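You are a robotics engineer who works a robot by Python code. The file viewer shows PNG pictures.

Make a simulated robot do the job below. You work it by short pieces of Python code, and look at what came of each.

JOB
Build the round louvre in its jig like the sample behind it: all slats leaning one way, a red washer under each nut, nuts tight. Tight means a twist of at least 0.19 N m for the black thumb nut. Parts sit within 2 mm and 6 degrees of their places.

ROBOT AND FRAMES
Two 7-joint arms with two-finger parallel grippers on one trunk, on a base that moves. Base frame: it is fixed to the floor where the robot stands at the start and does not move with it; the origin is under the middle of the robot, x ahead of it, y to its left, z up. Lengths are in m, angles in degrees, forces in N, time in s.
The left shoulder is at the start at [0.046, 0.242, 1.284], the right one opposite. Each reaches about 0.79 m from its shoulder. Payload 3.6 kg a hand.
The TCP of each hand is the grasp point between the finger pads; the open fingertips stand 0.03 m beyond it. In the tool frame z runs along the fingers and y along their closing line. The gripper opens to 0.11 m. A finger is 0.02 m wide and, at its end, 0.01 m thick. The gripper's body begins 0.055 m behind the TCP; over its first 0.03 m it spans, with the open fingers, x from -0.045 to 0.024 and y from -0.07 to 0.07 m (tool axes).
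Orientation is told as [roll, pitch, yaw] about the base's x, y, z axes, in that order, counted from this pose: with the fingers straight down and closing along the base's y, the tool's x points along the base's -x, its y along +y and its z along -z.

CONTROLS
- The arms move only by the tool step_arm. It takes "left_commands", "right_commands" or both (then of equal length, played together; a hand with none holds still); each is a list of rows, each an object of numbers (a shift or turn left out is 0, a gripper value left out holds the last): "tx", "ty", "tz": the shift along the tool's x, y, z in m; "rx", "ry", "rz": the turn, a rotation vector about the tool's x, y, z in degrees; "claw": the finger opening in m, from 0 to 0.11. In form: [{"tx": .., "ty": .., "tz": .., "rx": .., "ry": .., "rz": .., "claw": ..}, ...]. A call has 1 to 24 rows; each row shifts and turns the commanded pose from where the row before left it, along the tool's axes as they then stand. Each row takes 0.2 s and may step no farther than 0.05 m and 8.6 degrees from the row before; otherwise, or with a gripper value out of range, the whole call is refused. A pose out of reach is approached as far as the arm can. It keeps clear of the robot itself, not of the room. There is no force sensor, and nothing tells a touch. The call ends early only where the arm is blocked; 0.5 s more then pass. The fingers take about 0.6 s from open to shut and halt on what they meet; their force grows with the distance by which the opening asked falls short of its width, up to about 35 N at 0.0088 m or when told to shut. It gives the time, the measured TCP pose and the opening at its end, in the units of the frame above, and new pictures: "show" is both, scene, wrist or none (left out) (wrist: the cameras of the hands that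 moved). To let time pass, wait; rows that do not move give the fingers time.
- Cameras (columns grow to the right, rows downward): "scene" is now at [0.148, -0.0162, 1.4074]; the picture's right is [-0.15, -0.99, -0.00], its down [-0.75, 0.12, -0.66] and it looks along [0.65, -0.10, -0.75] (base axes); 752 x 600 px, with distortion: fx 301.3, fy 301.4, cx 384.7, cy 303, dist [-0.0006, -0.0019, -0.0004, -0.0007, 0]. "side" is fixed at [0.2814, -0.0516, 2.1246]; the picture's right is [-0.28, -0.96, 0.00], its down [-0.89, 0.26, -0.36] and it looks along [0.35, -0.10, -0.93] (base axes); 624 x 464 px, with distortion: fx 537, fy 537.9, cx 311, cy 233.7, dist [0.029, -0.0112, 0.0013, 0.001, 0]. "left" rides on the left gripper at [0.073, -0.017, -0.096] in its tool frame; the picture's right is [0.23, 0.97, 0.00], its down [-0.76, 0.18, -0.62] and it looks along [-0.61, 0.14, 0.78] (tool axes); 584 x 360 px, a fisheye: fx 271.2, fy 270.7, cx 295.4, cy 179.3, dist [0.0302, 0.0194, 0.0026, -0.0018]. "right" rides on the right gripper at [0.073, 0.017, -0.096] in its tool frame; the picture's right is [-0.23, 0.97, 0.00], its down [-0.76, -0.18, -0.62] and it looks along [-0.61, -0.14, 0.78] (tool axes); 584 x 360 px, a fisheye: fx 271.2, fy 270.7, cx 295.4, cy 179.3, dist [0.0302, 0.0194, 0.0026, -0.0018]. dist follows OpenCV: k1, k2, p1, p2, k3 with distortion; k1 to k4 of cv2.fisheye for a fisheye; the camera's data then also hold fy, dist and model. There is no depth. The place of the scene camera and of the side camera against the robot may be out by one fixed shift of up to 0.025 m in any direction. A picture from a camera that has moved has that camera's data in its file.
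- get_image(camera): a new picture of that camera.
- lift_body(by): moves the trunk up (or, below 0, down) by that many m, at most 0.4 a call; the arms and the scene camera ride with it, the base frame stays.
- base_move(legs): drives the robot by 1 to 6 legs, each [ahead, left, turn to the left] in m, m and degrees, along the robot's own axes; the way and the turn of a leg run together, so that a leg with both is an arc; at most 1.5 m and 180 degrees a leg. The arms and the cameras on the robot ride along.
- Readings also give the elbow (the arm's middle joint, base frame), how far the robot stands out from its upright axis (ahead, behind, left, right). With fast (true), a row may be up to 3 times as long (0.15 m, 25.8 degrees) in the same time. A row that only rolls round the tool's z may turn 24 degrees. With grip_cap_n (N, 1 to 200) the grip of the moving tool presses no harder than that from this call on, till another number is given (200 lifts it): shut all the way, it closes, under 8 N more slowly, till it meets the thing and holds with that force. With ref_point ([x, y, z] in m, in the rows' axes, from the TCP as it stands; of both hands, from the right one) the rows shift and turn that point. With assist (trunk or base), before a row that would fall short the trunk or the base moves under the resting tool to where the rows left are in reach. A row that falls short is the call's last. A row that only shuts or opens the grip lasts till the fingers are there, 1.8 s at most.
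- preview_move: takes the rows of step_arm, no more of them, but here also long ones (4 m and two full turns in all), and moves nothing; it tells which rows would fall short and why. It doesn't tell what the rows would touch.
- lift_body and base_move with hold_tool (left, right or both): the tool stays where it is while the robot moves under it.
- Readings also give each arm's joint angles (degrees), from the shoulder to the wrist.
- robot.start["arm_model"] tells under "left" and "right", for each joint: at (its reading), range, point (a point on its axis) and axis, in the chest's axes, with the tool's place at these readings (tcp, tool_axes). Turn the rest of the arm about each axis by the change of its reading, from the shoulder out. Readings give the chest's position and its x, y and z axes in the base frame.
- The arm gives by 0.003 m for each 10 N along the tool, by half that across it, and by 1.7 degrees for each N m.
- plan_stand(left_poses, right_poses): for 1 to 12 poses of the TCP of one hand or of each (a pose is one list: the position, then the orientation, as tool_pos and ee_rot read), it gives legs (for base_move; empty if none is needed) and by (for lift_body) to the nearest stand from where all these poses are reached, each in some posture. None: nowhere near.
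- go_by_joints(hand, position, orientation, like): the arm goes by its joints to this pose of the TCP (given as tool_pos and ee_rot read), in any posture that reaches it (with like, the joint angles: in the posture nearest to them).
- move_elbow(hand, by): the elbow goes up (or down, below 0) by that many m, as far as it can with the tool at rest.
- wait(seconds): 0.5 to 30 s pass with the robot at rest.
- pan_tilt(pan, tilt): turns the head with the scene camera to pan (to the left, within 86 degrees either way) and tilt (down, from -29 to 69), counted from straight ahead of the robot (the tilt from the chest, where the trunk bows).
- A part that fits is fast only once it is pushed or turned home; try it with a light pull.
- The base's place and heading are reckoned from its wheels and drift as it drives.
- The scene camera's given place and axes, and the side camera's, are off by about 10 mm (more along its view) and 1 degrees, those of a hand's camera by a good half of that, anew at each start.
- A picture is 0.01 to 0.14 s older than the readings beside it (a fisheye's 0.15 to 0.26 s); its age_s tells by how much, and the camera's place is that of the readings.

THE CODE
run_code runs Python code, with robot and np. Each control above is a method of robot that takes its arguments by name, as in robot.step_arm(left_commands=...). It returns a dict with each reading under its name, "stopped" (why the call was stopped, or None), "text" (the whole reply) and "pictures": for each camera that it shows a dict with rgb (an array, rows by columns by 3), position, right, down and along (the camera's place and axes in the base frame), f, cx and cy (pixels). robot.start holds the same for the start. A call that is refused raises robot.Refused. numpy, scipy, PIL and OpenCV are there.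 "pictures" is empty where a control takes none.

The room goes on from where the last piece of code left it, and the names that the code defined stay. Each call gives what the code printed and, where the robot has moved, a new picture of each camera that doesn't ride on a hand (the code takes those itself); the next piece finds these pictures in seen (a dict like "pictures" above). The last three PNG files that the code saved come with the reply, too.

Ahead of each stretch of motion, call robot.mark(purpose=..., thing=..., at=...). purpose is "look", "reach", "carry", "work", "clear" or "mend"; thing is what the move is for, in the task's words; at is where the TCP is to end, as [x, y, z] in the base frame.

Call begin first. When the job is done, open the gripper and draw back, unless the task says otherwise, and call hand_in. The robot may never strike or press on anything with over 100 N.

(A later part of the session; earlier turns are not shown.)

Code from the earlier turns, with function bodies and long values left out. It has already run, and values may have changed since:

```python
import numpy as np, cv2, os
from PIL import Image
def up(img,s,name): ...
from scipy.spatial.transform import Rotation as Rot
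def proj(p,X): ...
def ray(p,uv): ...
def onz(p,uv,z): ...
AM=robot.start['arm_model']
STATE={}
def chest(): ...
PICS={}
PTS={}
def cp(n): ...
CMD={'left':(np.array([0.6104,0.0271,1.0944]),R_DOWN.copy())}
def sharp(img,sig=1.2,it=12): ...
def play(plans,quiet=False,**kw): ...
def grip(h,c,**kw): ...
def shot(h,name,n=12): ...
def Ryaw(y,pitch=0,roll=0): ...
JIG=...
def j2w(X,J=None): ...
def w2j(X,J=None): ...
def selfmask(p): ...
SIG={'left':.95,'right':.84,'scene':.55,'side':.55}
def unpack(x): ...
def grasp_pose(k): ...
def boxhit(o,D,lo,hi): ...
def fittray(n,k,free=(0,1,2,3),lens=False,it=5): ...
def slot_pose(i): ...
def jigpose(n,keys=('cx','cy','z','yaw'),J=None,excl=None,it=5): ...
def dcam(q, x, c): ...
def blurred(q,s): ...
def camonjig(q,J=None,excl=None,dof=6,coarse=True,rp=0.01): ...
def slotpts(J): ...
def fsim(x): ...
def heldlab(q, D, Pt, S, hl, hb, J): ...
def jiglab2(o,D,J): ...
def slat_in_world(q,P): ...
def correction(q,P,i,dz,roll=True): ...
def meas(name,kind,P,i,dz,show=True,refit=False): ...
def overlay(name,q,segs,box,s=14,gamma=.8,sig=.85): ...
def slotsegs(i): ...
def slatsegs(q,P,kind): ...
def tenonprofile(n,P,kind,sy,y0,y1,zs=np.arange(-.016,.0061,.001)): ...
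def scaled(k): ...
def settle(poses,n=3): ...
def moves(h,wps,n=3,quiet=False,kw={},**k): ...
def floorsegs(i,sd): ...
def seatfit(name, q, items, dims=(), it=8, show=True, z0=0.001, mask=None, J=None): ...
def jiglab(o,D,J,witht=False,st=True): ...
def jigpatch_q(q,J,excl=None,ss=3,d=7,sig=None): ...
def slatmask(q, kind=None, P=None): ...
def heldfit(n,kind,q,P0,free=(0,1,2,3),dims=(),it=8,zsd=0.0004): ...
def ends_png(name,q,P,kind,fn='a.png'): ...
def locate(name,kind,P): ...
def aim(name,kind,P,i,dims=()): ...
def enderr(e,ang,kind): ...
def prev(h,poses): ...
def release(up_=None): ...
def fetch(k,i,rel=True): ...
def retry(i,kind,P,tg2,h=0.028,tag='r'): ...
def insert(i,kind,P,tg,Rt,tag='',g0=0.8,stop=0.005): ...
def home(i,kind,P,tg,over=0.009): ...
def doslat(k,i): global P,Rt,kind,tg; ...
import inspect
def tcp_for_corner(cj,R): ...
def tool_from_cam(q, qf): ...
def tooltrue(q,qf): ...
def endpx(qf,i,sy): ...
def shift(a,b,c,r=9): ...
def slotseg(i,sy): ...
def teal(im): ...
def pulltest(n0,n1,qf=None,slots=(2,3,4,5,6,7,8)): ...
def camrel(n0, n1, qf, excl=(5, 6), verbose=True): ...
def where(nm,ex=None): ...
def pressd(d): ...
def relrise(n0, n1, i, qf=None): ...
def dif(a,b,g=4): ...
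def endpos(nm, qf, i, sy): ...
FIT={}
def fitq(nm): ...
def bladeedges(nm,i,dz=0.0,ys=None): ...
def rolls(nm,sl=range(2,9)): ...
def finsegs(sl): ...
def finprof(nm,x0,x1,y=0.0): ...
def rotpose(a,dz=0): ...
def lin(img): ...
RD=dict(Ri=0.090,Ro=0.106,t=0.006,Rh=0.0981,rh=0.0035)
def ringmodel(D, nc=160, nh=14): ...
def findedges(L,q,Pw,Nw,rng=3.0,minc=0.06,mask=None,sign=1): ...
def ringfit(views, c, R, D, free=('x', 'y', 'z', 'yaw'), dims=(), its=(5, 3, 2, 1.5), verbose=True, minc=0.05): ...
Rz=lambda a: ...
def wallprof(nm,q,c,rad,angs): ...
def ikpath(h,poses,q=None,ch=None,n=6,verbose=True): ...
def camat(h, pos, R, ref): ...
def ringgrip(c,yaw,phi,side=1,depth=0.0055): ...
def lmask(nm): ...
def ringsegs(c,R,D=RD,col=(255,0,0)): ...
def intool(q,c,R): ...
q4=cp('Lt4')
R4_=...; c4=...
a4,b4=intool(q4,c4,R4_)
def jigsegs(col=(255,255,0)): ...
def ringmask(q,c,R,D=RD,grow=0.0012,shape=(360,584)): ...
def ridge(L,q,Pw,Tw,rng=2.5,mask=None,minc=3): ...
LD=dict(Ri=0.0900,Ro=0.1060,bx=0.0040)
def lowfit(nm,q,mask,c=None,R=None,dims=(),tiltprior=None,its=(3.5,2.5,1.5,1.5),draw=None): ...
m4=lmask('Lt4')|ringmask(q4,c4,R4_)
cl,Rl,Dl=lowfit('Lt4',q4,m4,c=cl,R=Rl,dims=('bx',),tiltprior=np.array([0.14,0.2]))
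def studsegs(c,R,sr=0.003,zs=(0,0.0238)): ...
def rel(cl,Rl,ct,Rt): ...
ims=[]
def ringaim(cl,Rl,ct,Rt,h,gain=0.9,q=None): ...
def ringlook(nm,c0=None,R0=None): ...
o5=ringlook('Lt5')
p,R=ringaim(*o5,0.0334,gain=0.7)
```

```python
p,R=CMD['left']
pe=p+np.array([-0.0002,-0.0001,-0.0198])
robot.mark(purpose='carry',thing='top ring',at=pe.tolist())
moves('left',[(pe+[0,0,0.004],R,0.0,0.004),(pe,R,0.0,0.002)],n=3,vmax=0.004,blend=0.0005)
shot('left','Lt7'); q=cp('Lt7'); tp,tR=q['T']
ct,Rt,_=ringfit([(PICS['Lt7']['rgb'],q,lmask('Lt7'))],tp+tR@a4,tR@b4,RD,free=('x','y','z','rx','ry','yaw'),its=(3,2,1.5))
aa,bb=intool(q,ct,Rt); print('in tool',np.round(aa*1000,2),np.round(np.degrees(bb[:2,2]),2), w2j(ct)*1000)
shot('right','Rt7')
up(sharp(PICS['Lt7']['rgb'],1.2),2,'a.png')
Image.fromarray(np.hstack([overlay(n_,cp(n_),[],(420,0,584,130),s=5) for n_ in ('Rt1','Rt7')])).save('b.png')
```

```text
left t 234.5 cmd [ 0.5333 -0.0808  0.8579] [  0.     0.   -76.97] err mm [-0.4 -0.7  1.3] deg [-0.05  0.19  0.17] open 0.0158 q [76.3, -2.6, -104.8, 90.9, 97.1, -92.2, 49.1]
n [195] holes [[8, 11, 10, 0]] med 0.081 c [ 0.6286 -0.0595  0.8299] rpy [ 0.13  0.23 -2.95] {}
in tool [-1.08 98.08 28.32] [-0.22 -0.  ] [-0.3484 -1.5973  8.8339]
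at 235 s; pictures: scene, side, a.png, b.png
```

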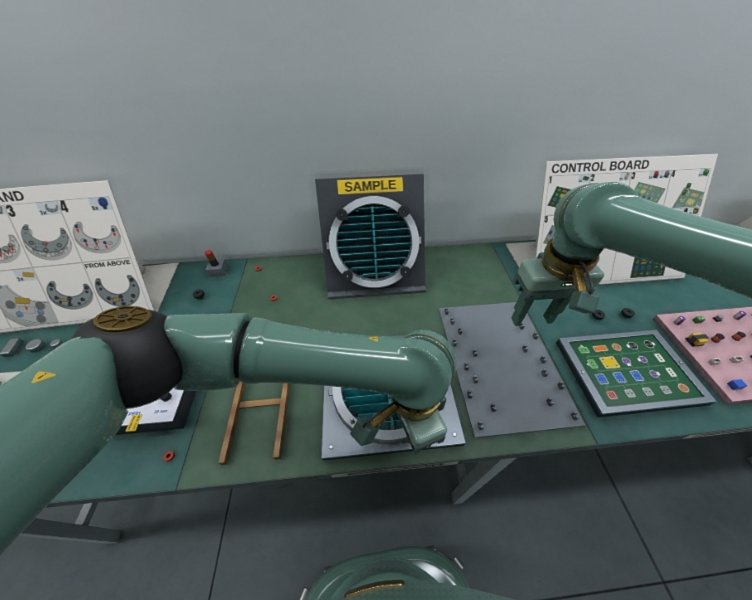

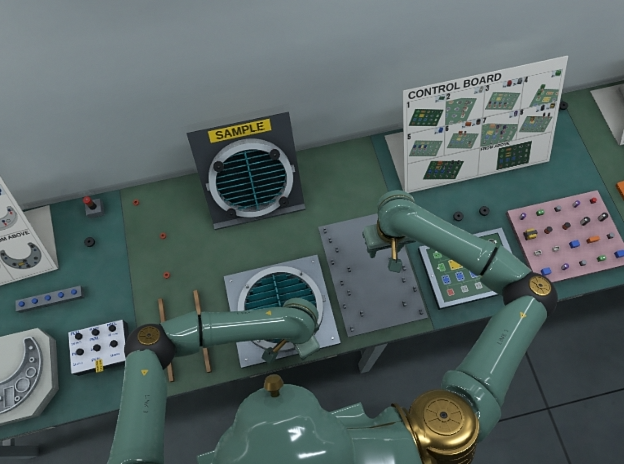

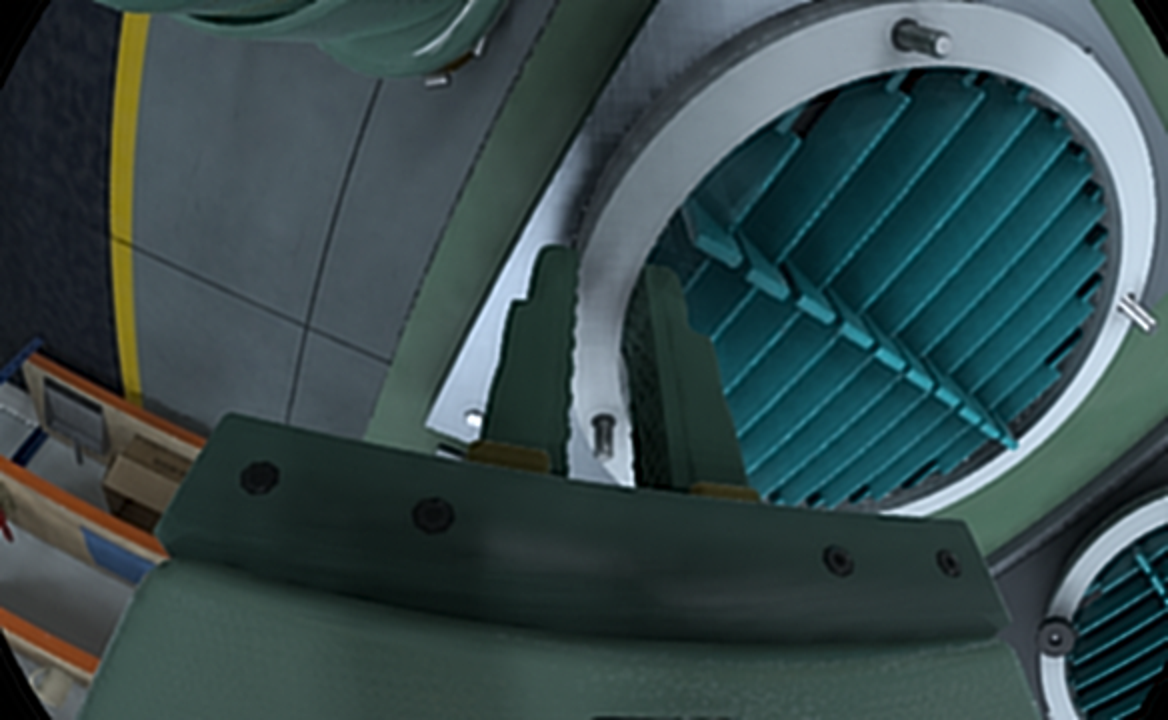

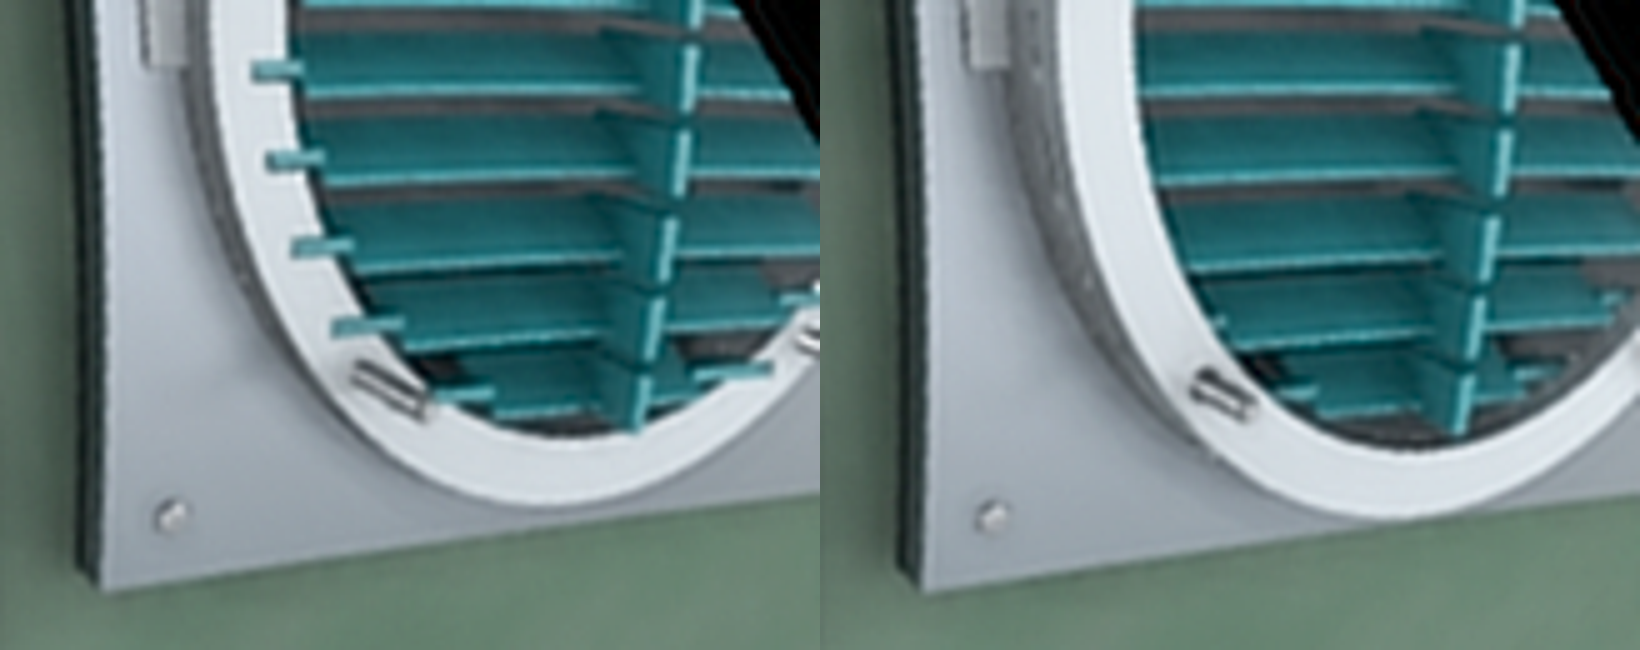

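```python
qr=cp('Rt1')
clr,Rlr,_=lowfit('Rt1',qr,selfmask(PICS['Rt1']),dims=('bx',),tiltprior=np.array([0,0]))
ctr,Rtr,_=ringfit([(PICS['Rt7']['rgb'],qr,selfmask(PICS['Rt7']))],clr+[0,0,0.008],Rlr,RD,free=('x','y','z'),its=(3,2,1.5))
rel(clr,Rlr,ctr,Rtr)
def around(nm,P,r=16,s=12,segs=[],gamma=0.8,q=None):
    q=q or cp(nm); u=proj(q,np.array(P)[None])[0]; u=np.round(u).astype(int)
    H,W=PICS[nm]['rgb'].shape[:2]; u=np.clip(u,r,[W-r,H-r])
    return overlay(nm,q,segs,(u[0]-r,u[1]-r,u[0]+r,u[1]+r),s=s,gamma=gamma)
r1=np.hstack([around('Lt0',PTS['w0']),around('Lt0',PTS['w1']),around('Lt2',PTS['w1']),around('Lt2',PTS['w2'])])
u_=cp('Rt7')
r2=np.hstack([around('Rt7',PTS['nR1'],gamma=0.5),around('Rt7',PTS['nR2'],gamma=0.5),overlay('Rt7',u_,[],(546,195,578,227),s=12,gamma=0.6),overlay('Lt7',q,[],(512,302,544,334),s=12,gamma=0.6)])
Image.fromarray(np.vstack([r1,r2])).save('a.png')
```

```text
Rt1 n [43, 75, 16, 65] med [0.1, 0.05, 0.19, 0.16] c(jig mm) [-0.57 -1.86  2.48] rpy [-0.19  0.06 -3.31] {'bx': np.float64(4.83)}
n [127] holes [[0, 0, 0, 11]] med 0.061 c [ 0.6289 -0.0582  0.8302] rpy [-0.19  0.06 -3.31] {}
top ring in lower ring frame [0.44 1.54 6.62] [0. 0. 0.]
at 235 s; pictures: a.png
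```

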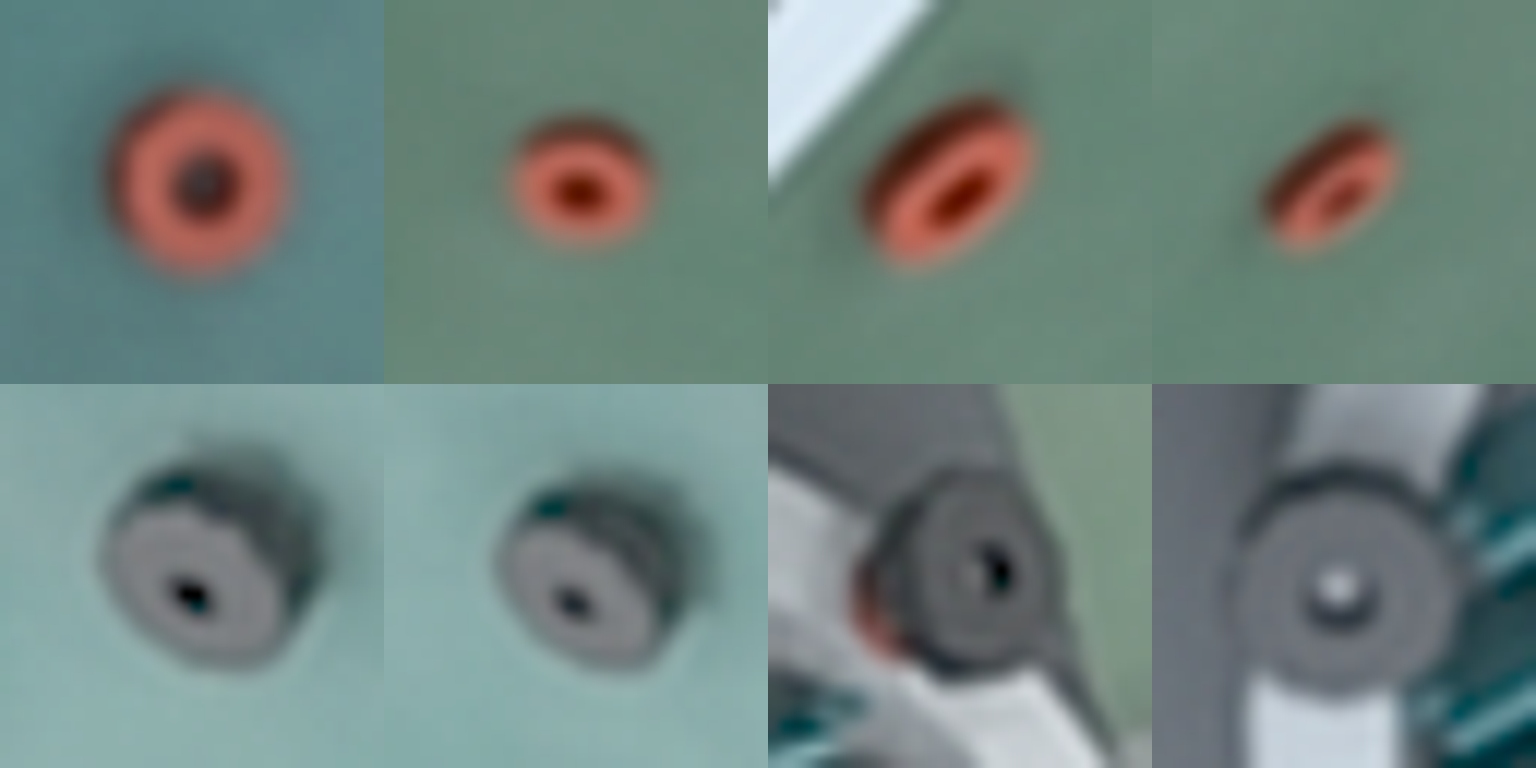

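```python
print(robot.start['text'][:3000])
ST=[j2w(np.array([sx*0.0693,sy*0.0693,0.008])) for sx,sy in ((1,1),(1,-1),(-1,1),(-1,-1))]
print(np.round(ST,4))
def P6(p,z,yaw=0,pitch=0): return [float(p[0]),float(p[1]),z,0,pitch,yaw]
for nm in ('w0','w1','w2','w3','nL'):
    print(nm,robot.plan_stand(left_poses=[P6(PTS[nm],0.834)])['text'])
print('far',robot.plan_stand(left_poses=[P6(PTS[n],0.834) for n in ('w1','w2','w3','nL')]+[P6(s,0.865) for s in ST])['text'])
print('all',robot.plan_stand(left_poses=[P6(PTS[n],0.834) for n in ('w0','w1','w2','w3','nL')]+[P6(s,0.865) for s in ST],right_poses=[P6(PTS[n],0.836) for n in ('nR1','nR2')]+[P6(s,0.865) for s in ST])['text'])
print('nR',robot.plan_stand(right_poses=[P6(PTS[n],0.836) for n in ('nR1','nR2')]+[P6(s,0.865) for s in ST])['text'])
print('n4',robot.plan_stand(right_poses=[P6([0.97,-1.02],0.836)])['text'])
print(STATE['stands out'],STATE['trunk travel left (down, up)'])
```

```text
t: 0.0
left_tool_pos: [0.4104, 0.0271, 1.0944]
left_ee_rot: [0.0, 0.0, 0.0]
left_opening: 0.1098
left_joint angles: [104.5, 17.0, -101.7, 102.2, 126.7, -95.4, 112.2]
left_elbow: [0.3484, 0.3084, 1.3348]
right_tool_pos: [0.2677, -0.6444, 1.0932]
right_ee_rot: [0.0, 0.0, 0.0]
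right_opening: 0.1099
right_joint angles: [75.2, 19.5, 77.1, 92.1, 54.0, 140.4, 19.3]
right_elbow: [0.3139, -0.3731, 1.1933]
trunk travel left (down, up): [-0.399, 0.364]
robot x, y, heading: [0.0022, -0.0011, 0.1]
stands out: [0.467, 0.28, 0.364, 0.715]
chest position: [0.0266, -0.0004, 1.285]
chest axes: [[0.9972, 0.0, -0.0741], [0.0, 1.0, 0.0002], [0.0741, -0.0002, 0.9972]]
head pan, tilt: [-8.8, 48.9]
[[ 0.7022  0.0072  0.8291]
 [ 0.6941 -0.1312  0.8291]
 [ 0.5639  0.0153  0.8291]
 [ 0.5558 -0.1231  0.8291]]
w0 legs: []
by: 0.0
w1 legs: []
by: -0.2
w2 legs: [[0.15, 0.0, 0.0]]
by: -0.1
w3 legs: [[0.15, 0.075, 0.0], [0.0, 0.0, -30.0]]
by: -0.1
nL legs: [[0.15, 0.075, 0.0], [0.0, 0.0, -15.0]]
by: -0.1
far legs: [[0.15, 0.15, 0.0], [0.0, 0.0, -60.0]]
by: 0.0
all legs: None
by: None
nR legs: []
by: -0.3
n4 legs: [[0.15, -0.675, 0.0], [0.0, 0.0, 30.0]]
by: -0.1
[0.514, 0.299, 0.297, 0.57] [-0.349, 0.414]
at 235 s; pictures: scene, side
```

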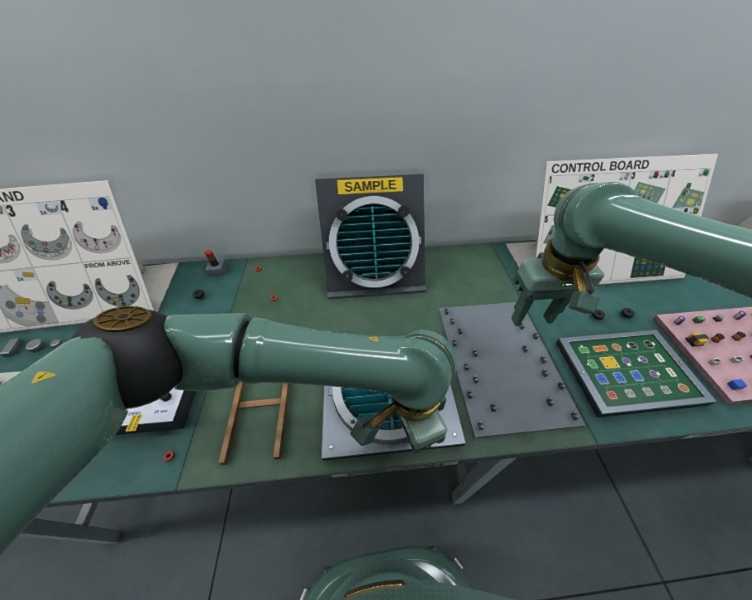

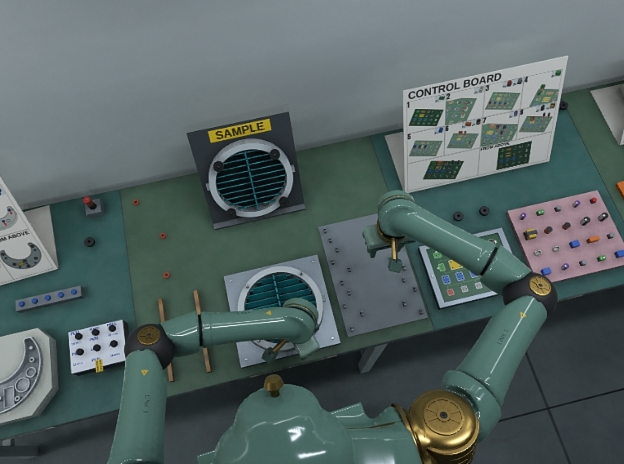

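```python
A=AM['left']
for k in ('at','point','axis','tcp'): print(k,np.round(A[k],3).tolist())
print(chest(), STATE['robot x, y, heading'])
up(sharp(PICS['Lt1']['rgb'],1.0)[:, :300],3,'a.png')
up(PICS['S0']['rgb'],2,'b.png')
up(PICS['St0']['rgb'],2,'c.png')
```

```text
at [104.53, 17.03, -101.68, 102.17, 126.7, -95.35, 112.23]
point [[0.019, 0.174, 0.0], [0.019, 0.242, 0.0], [0.106, 0.269, 0.023], [0.318, 0.306, 0.072], [0.358, 0.219, 0.062], [0.382, 0.027, 0.028], [0.386, 0.027, -0.027]]
axis [[0.0, -1.0, 0.0], [-0.251, 0.0, 0.968], [-0.926, -0.293, -0.24], [0.189, 0.193, -0.963], [-0.126, 0.977, 0.172], [-0.837, 0.327, 0.439], [-0.074, -0.0, 0.997]]
tcp [0.396, 0.027, -0.161]
(array([0.2382, 0.0005, 1.2358]), array([[ 0.9942,  0.0006,  0.1074],
       [-0.0006,  1.    , -0.0003],
       [-0.1074,  0.0002,  0.9942]])) [0.2042, -0.0006, 0.1]
at 235 s; pictures: a.png, b.png, c.png
```

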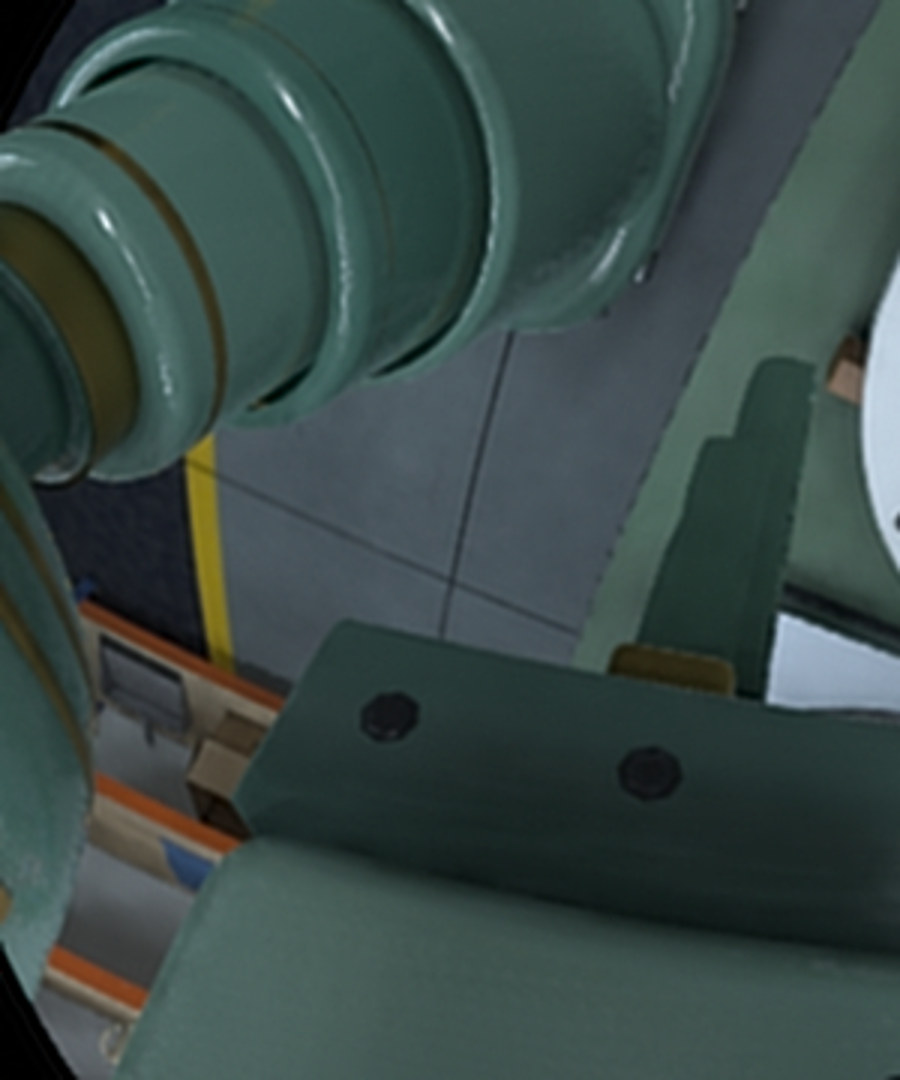

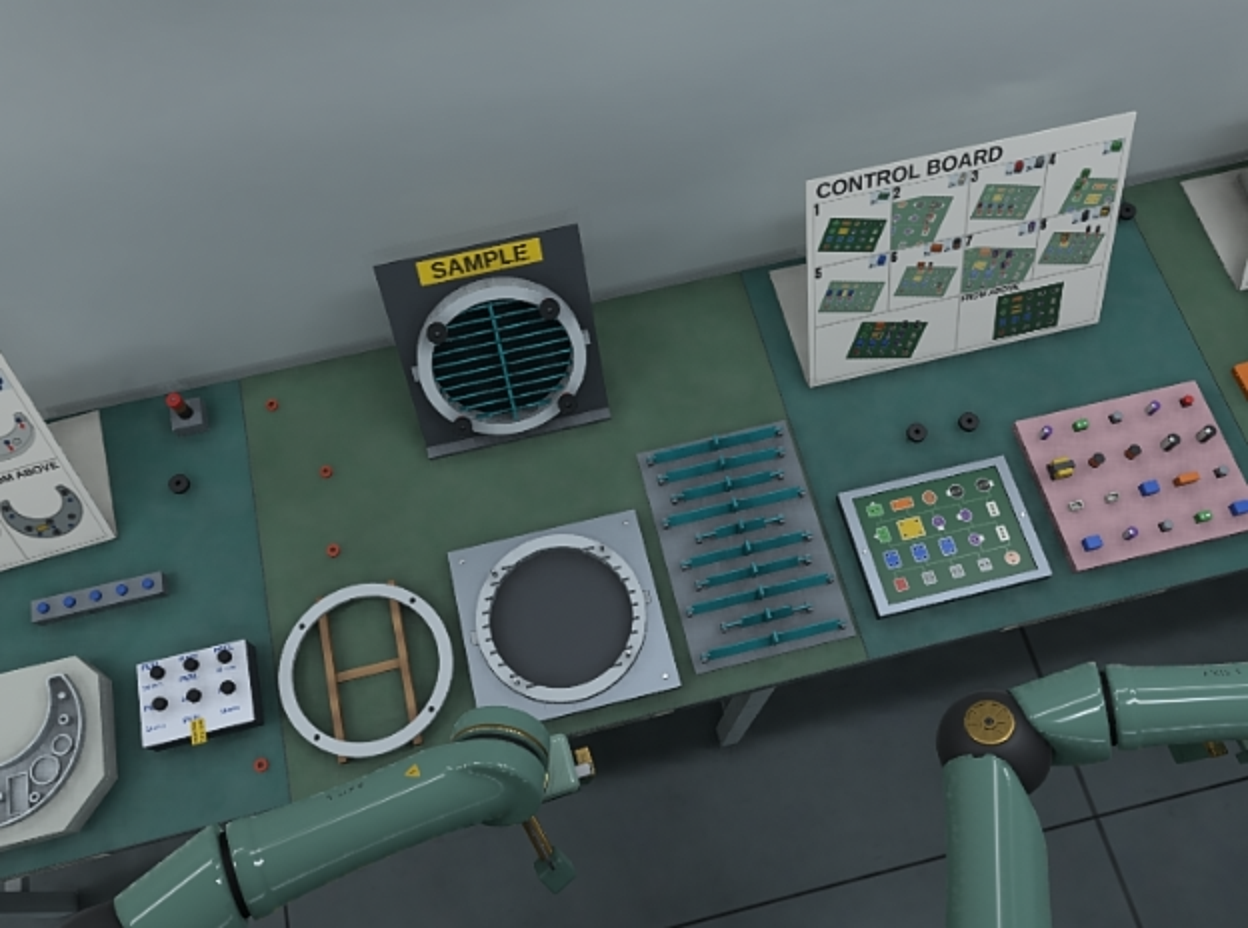

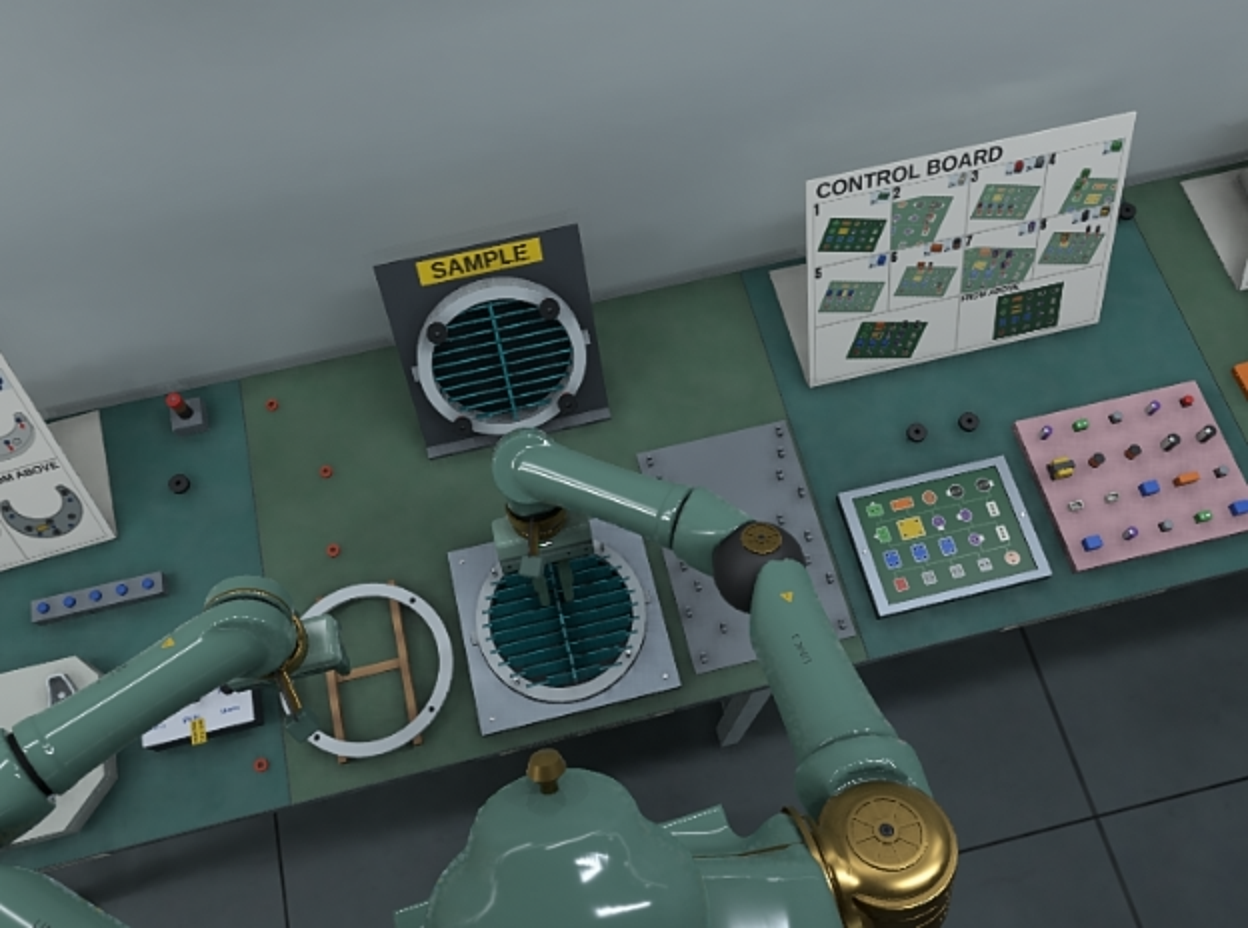

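```python
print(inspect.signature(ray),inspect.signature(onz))
q=cp('Lt1'); o=q['position']
for px in ((120,480),(180,465),(260,428),(300,420),(410,378),(450,355),(540,330),(600,305)):
    d=np.array(ray(q,np.array([[px[0]/3-.33,px[1]/3-.33]]))).reshape(-1)[-3:]
    w=np.array([0.204,0])-o[:2]; t=w@d[:2]/(d[:2]@d[:2]); P=o+t*d
    print(px,'closest',np.round(P,3),'r',round(np.linalg.norm(P[:2]-[0.204,0]),3))
# table edge and legs
qs=cp('S0')
for px in ((10,875),(290,803),(860,663),(1240,566)):
    print('edge',np.round(onz(qs,np.array([[px[0]/2,px[1]/2]]),0.80),3))
for px in ((720,738),(735,744),(1235,10)):
    print('leg foot',np.round(onz(qs,np.array([[px[0]/2,px[1]/2]]),0.0),3))
for px in ((600,340),(740,272),(240,380),(1180,178)):
    print('back',np.round(onz(qs,np.array([[px[0]/2,px[1]/2]]),0.80),3))
up(PICS['C0']['rgb'],2,'a.png')
```

```text
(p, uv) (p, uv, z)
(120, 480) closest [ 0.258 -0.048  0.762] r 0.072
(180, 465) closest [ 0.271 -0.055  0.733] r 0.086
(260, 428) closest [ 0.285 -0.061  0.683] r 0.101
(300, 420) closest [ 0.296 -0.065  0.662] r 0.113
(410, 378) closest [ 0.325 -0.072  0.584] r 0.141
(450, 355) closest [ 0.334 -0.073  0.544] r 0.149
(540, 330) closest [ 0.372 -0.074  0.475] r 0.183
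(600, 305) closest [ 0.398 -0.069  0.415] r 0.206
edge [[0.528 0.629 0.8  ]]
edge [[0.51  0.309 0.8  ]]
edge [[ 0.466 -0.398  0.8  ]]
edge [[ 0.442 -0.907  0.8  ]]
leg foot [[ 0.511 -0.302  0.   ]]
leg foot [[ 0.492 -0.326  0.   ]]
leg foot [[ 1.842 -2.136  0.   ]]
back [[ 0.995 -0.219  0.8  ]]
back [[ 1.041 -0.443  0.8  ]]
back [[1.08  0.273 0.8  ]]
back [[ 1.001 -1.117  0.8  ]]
at 235 s; pictures: a.png
```

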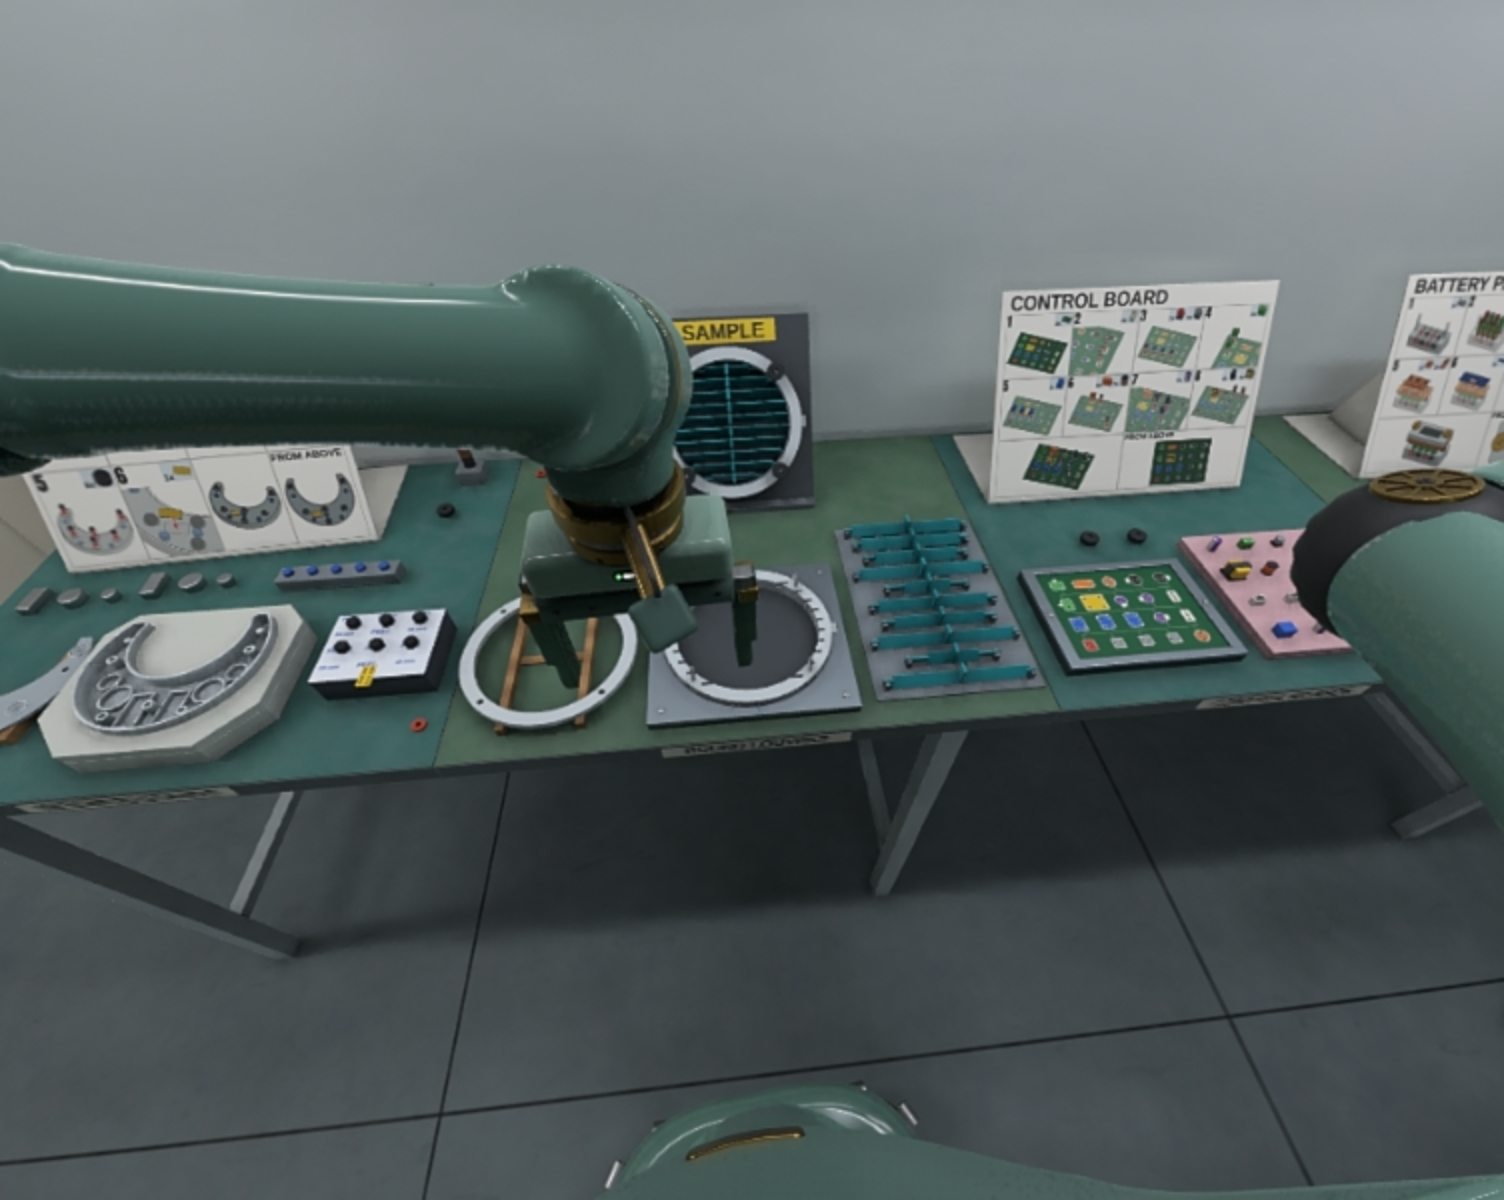

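```python
qs=cp('Lt0')
for px,z in (((742,288),0.80),((785,172),0.80),((785,172),0.84),((805,195),0.85)):
    print(px,z,np.round(onz(qs,np.array([[px[0]/2,px[1]/2]]),z),3))
p,R=CMD['left']
w0=PTS['w0'].copy(); Rw=Ryaw(-15)
hov=np.array([w0[0],w0[1],0.862])
robot.mark(purpose='clear',thing='top ring',at=(p+[0,0,0.03]).tolist())
grip('left',0.024)
robot.mark(purpose='reach',thing='red washer',at=[w0[0],w0[1],0.832])
moves('left',[(p+[0,0,0.04],R,0.024,0.02),(hov+[-0.003,-0.03,0.025],Ryaw(-20),0.030),(hov,Rw,0.030,0.02)],n=3,vmax=0.045,blend=0.02)
shot('left','Lw0a'); up(sharp(PICS['Lw0a']['rgb'],1.2),2,'a.png')
```

```text
(742, 288) 0.8 [[0.689 0.324 0.8  ]]
(785, 172) 0.8 [[0.611 0.326 0.8  ]]
(785, 172) 0.84 [[0.6   0.309 0.84 ]]
(805, 195) 0.85 [[0.606 0.319 0.85 ]]
left t 235.2 cmd [ 0.5333 -0.0808  0.8579] [  0.     0.   -76.97] err mm [-0.5 -0.9  1.6] deg [-0.05  0.19  0.17] open 0.0241 q [76.4, -2.7, -104.8, 90.9, 97.2, -92.3, 49.1]
left t 238.9 cmd [0.5648 0.3349 0.862 ] [  0.   0. -15.] err mm [ 1.2 -0.5  0.6] deg [0.  0.  0.1] open 0.0298 q [79.4, 68.7, -106.1, 115.9, 90.6, -76.5, 59.4]
at 239 s; pictures: scene, side, a.png
```

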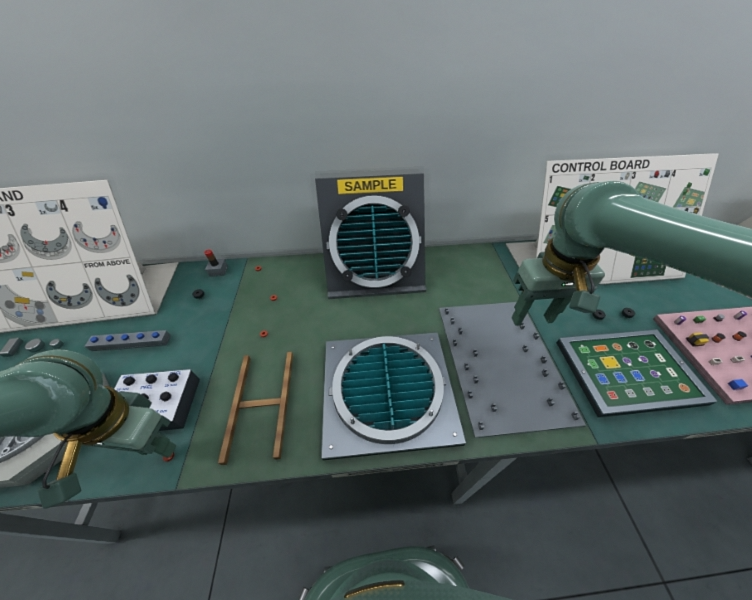

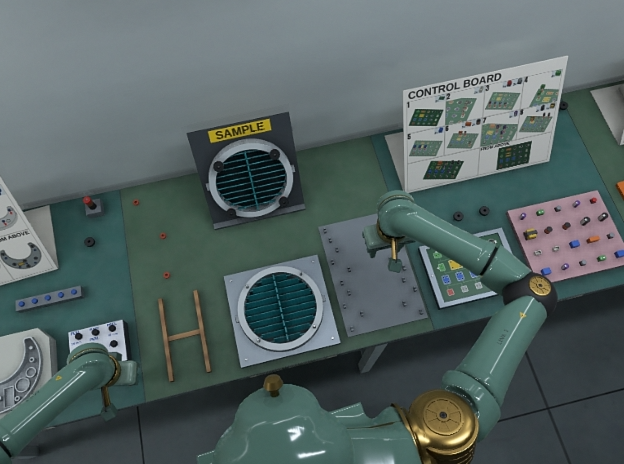

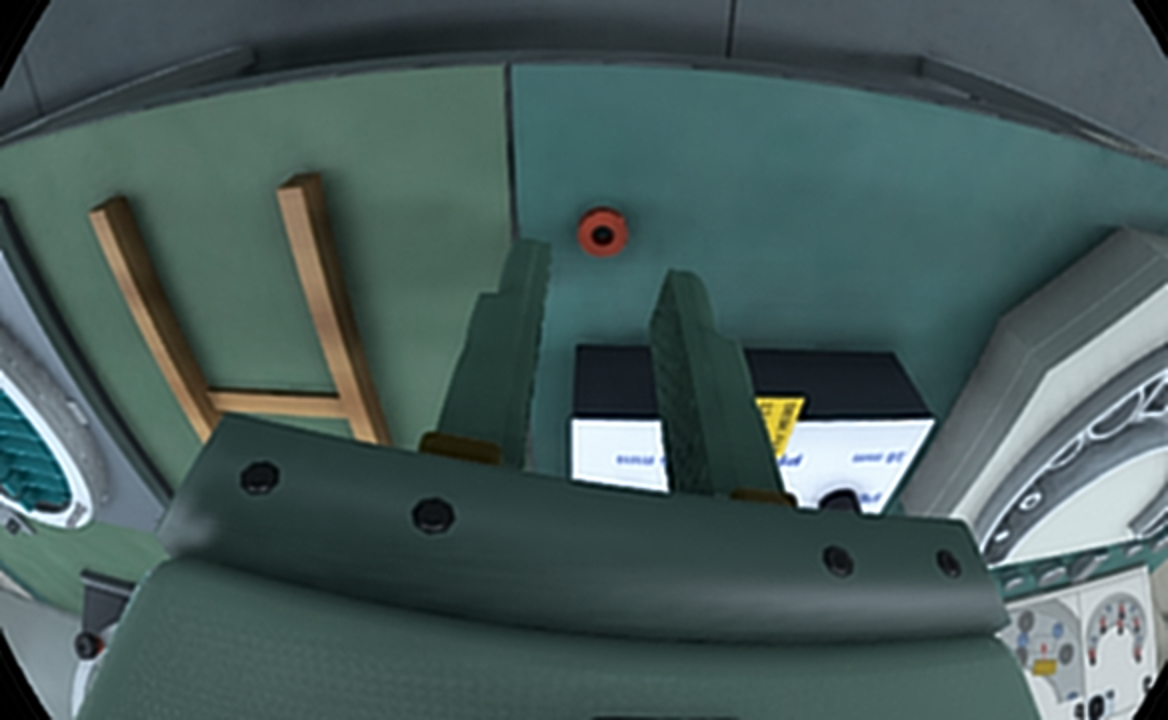

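```python
from scipy.ndimage import gaussian_filter
print(SIG)
def rays_win(q,box,ss=4):
    x0,y0,x1,y1=box
    us=x0+(np.arange((x1-x0)*ss)+0.5)/ss-0.5; vs=y0+(np.arange((y1-y0)*ss)+0.5)/ss-0.5
    U_,V_=np.meshgrid(us,vs); d=np.asarray(ray(q,np.c_[U_.ravel(),V_.ravel()]))
    return d.reshape(len(vs),len(us),3)
def tube(o,d,c,R,ro,rh,z0,z1):
    # annulus about local z from z0 (bottom) to z1 (top); returns t, label (1 top,2 side,3 bore)
    ol=R.T@(o-c); dl=d@R
    T=np.full(d.shape[:2],np.inf); Lb=np.zeros(d.shape[:2],int)
    t=(z1-ol[2])/dl[...,2]; r2=(ol[0]+t*dl[...,0])**2+(ol[1]+t*dl[...,1])**2
    m=(t>0)&(r2<=ro**2)&(r2>=rh**2); T[m]=t[m]; Lb[m]=1
    A=dl[...,0]**2+dl[...,1]**2; B=ol[0]*dl[...,0]+ol[1]*dl[...,1]
    for r_,sg,lb in ((ro,-1,2),(rh,1,3)):
        if r_<=0: continue
        disc=B*B-A*(ol[0]**2+ol[1]**2-r_*r_); t=(-B+sg*np.sqrt(np.maximum(disc,0)))/A; z=ol[2]+t*dl[...,2]
        m=(disc>0)&(t>0)&(z>=z0)&(z<=z1)&(t<T); T[m]=t[m]; Lb[m]=lb
    return T,Lb
def boxt(o,d,c,R,lo,hi):
    ol=R.T@(o-c); dl=d@R
    with np.errstate(divide='ignore',invalid='ignore'):
        t0=(np.array(lo)-ol)/dl; t1=(np.array(hi)-ol)/dl
    tn=np.minimum(t0,t1).max(-1); tf=np.maximum(t0,t1).min(-1)
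    return np.where((tn<tf)&(tn>0),tn,np.inf)
class Win:
    def __init__(s,nm,q,P,r=18,ss=4,sig=1.0,wmask=None):
        u=np.round(proj(q,np.array(P)[None])[0]).astype(int); H,W=PICS[nm]['rgb'].shape[:2]
        s.box=(max(u[0]-r,0),max(u[1]-r,0),min(u[0]+r,W),min(u[1]+r,H)); s.ss=ss; s.sig=sig; s.q=q; s.o=q['position']
        s.d=rays_win(q,s.box,ss); x0,y0,x1,y1=s.box
        s.img=PICS[nm]['rgb'][y0:y1,x0:x1].astype(float)
        s.w=np.ones(s.img.shape[:2]); s.w[:2]=s.w[-2:]=0; s.w[:,:2]=s.w[:,-2:]=0
        if wmask is not None: s.w*=~wmask[y0:y1,x0:x1]
        yy,xx=np.mgrid[-1:1:s.img.shape[0]*1j,-1:1:s.img.shape[1]*1j]; s.xx,s.yy=xx,yy
    def res(s,Lb,grad=(0,),ret=False):
        h,w=s.img.shape[:2]; cols=[]
        for l in np.unique(Lb):
            m=gaussian_filter((Lb==l).astype(np.float32),s.sig*s.ss,mode='nearest').reshape(h,s.ss,w,s.ss).mean((1,3)).astype(float)
            cols.append(m)
            if l in grad: cols+=[m*s.xx,m*s.yy]
        A=np.stack([c.ravel() for c in cols],1); W_=s.w.ravel()[:,None]; Y=s.img.reshape(-1,3)
        AtA=(A*W_).T@A+1e-3*np.eye(A.shape[1]); co=np.linalg.solve(AtA,(A*W_).T@Y+1e-3*Y.mean(0))
        if ret: return (A@co).reshape(h,w,3)
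        return ((A@co-Y)*W_).ravel()
def gn2(f,x,steps,it=8,c=12,prior=None):
    x=np.array(x,float); x0=x.copy(); steps=np.array(steps,float)
    for k in range(it):
        r=f(x); J=np.stack([(f(x+np.eye(len(x))[i]*steps[i])-f(x-np.eye(len(x))[i]*steps[i]))/(2*steps[i]) for i in range(len(x))],1)
        w=1/(1+(r/c)**2); Hh=(J*w[:,None]).T@J; g_=(J*w[:,None]).T@r
        if prior is not None: Pm=np.diag(200/np.array(prior)**2); Hh=Hh+Pm; g_=g_+Pm@(x-x0)
        dx=-np.linalg.solve(Hh+1e-9*np.eye(len(x)),g_); dx*=min(1,8/max(np.abs(dx/steps).max(),1e-9)); x+=dx
        if np.abs(dx/steps).max()<0.08: break
    r=f(x); return x,float(np.sqrt(np.mean(r[r!=0]**2)))
WD=dict(ro=0.008,rh=0.0033,h=0.004)
def washlab(W,c,D,R=np.eye(3),fingers=False):
    T,Lb=tube(W.o,W.d,c,R,D['ro'],D['rh'],-D['h'],0)
    ol=R.T@(W.o-c); dl=W.d@R; t=-ol[2]/dl[...,2]; r2=(ol[0]+t*dl[...,0])**2+(ol[1]+t*dl[...,1])**2
    Lb[(Lb==0)&(r2<D['rh']**2)]=4
    if fingers:
        tp,tR=W.q['T']; op=W.q['open']/2
        for k,(lo,hi) in enumerate((((-.01,op,-.05),(.01,op+.011,.0295)),((-.01,-op-.011,-.05),(.01,-op,.0295)))):
            tb=boxt(W.o,W.d,tp,tR,lo,hi); m=tb<T; Lb[m]=5+k; T=np.minimum(T,tb)
    return Lb
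def showw(Ws,Ls,fn='a.png',s=10):
    rows=[np.vstack([W.img,W.res(L,ret=True)]) for W,L in zip(Ws,Ls)]; hh=max(r.shape[0] for r in rows)
    im=np.hstack([np.pad(r,((0,hh-r.shape[0]),(0,1),(0,0))) for r in rows]); 
    Image.fromarray(cv2.resize((255*np.clip(im/255,0,1)**0.75).astype(np.uint8),None,fx=s,fy=s,interpolation=cv2.INTER_CUBIC)).save(fn)
Ws=[Win('Lw0a',cp('Lw0a'),PTS['w0'],r=19),Win('Lt0',cp('Lt0'),PTS['w0'],r=14)]
def f(x):
    D=dict(ro=x[3]*1e-3,rh=x[4]*1e-3,h=x[5]*1e-3)
    return np.concatenate([W.res(washlab(W,x[:3]*1e-3+(np.r_[x[6:8],0]*1e-3 if i else 0),D)) for i,W in enumerate(Ws)])
x,rms=gn2(f,np.r_[PTS['w0']*1000,8,3.3,4,0,0],[.15,.15,.3,.1,.1,.2,.15,.15],it=12,prior=[5,5,5,2,2,2,.3,.3]); print(x,rms)
D=dict(ro=x[3]*1e-3,rh=x[4]*1e-3,h=x[5]*1e-3)
showw(Ws,[washlab(W,x[:3]*1e-3+(np.r_[x[6:8],0]*1e-3 if i else 0),D) for i,W in enumerate(Ws)])
```

```text
{'left': 0.95, 'right': 0.84, 'scene': 0.55, 'side': 0.55}
[564.0778 334.9521 802.6782   8.0196   3.2109   4.2325  -0.5454  -0.2261] 5.444280649230113
at 239 s; pictures: a.png
```

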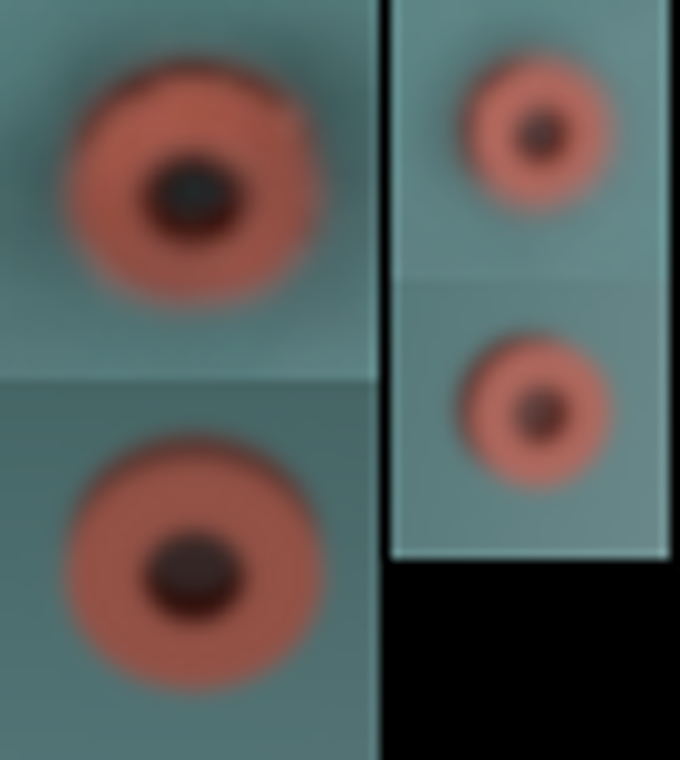

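```python
WD=dict(ro=0.008,rh=0.0032,h=0.0042)
def findwash(nm,P,fingers=False,free_z=False,r=20,show=True):
    q=cp(nm); W=Win(nm,q,P,r=r)
    # coarse start from the red blob
    red=W.img[...,0]-(W.img[...,1]+W.img[...,2])/2; m=np.clip(red-25,0,None)
    yy,xx=np.mgrid[:m.shape[0],:m.shape[1]]; u=np.array([(m*xx).sum(),(m*yy).sum()])/m.sum()+W.box[:2]
    P=np.array(onz(q,u[None],P[2]-0.001)).reshape(3)+[0,0,0.001]; W=Win(nm,q,P,r=r)
    f=lambda x: W.res(washlab(W,x*1e-3,WD,fingers=fingers),grad=(0,1))
    x,rms=gn2(f,P*1000,[.12,.12,.3],prior=[9,9,3 if free_z else 0.01])
    c=x*1e-3; tp,tR=q['T']; a=tR.T@(c-tp)
    print(nm,'washer',np.round(c,4),'in tool',np.round(a*1000,2),'rms',round(rms,1))
    if show: showw([W],[washlab(W,c,WD,fingers=fingers)])
    return c,a
c,a=findwash('Lw0a',np.array([0.5641,0.335,0.8027]))
p,R=CMD['left']
g=p+0.9*R@np.array([a[0],a[1],0]); g[2]=0.8295
robot.mark(purpose='reach',thing='red washer',at=g.tolist())
moves('left',[(g+[0,0,0.006],R,0.025,0.015),(g,R,0.025,0.003)],n=3,blend=0.001)
shot('left','Lw0b'); c2,a2=findwash('Lw0b',c,fingers=True,free_z=True,r=24)
print(cp('Lw0b')['T'][0], cp('Lw0a')['T'][0]-p)
```

```text
Lw0a washer [0.5641 0.3349 0.8027] in tool [ 1.15 -0.15 59.29] rms 6.3
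left t 240.6 cmd [0.5638 0.335  0.8295] [  0.   0. -15.] err mm [0.2 1.6 4.7] deg [ 0.58 -0.15  0.1 ] open 0.025 q [75.7, 66.5, -106.7, 112.7, 86.4, -72.9, 59.1]
code141:6: RuntimeWarning: invalid value encountered in divide
  yy,xx=np.mgrid[:m.shape[0],:m.shape[1]]; u=np.array([(m*xx).sum(),(m*yy).sum()])/m.sum()+W.box[:2]
code140:28: RuntimeWarning: invalid value encountered in cast
  u=np.round(proj(q,np.array(P)[None])[0]).astype(int); H,W=PICS[nm]['rgb'].shape[:2]
code140:29: RuntimeWarning: overflow encountered in scalar subtract
  s.box=(max(u[0]-r,0),max(u[1]-r,0),min(u[0]+r,W),min(u[1]+r,H)); s.ss=ss; s.sig=sig; s.q=q; s.o=q['position']
code140:5: RuntimeWarning: overflow encountered in scalar subtract
  us=x0+(np.arange((x1-x0)*ss)+0.5)/ss-0.5; vs=y0+(np.arange((y1-y0)*ss)+0.5)/ss-0.5
Traceback (most recent call last):
  File "code141", line 9, in findwash
    x,rms=gn2(f,P*1000,[.12,.12,.3],prior=[9,9,3 if free_z else 0.01])
          ~~~^^^^^^^^^^^^^^^^^^^^^^^^^^^^^^^^^^^^^^^^^^^^^^^^^^^^^^^^^
  File "code140", line 48, in gn2
    r=f(x); J=np.stack([(f(x+np.eye(len(x))[i]*steps[i])-f(x-np.eye(len(x))[i]*steps[i]))/(2*steps[i]) for i in range(len(x))],1)
  File "code141", line 8, in <lambda>
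    f=lambda x: W.res(washlab(W,x*1e-3,WD,fingers=fingers),grad=(0,1))
                ~~~~~^^^^^^^^^^^^^^^^^^^^^^^^^^^^^^^^^^^^^^^^^^^^^^^^^
  File "code140", line 38, in res
    m=gaussian_filter((Lb==l).astype(np.float32),s.sig*s.ss,mode='nearest').reshape(h,s.ss,w,s.ss).mean((1,3)).astype(float)
      ~~~~~~~~~~~~~~~~~~~~~~~~~~~~~~~~~~~~~~~~~~~~~~~~~~~~~~~~~~~~~~~~~~~~~~~~~~~~~^^^^^^^^^^^^^^^
ValueError: cannot reshape array of size 36864 into shape (0,4,0,4)
at 241 s; pictures: scene, side, a.png
```

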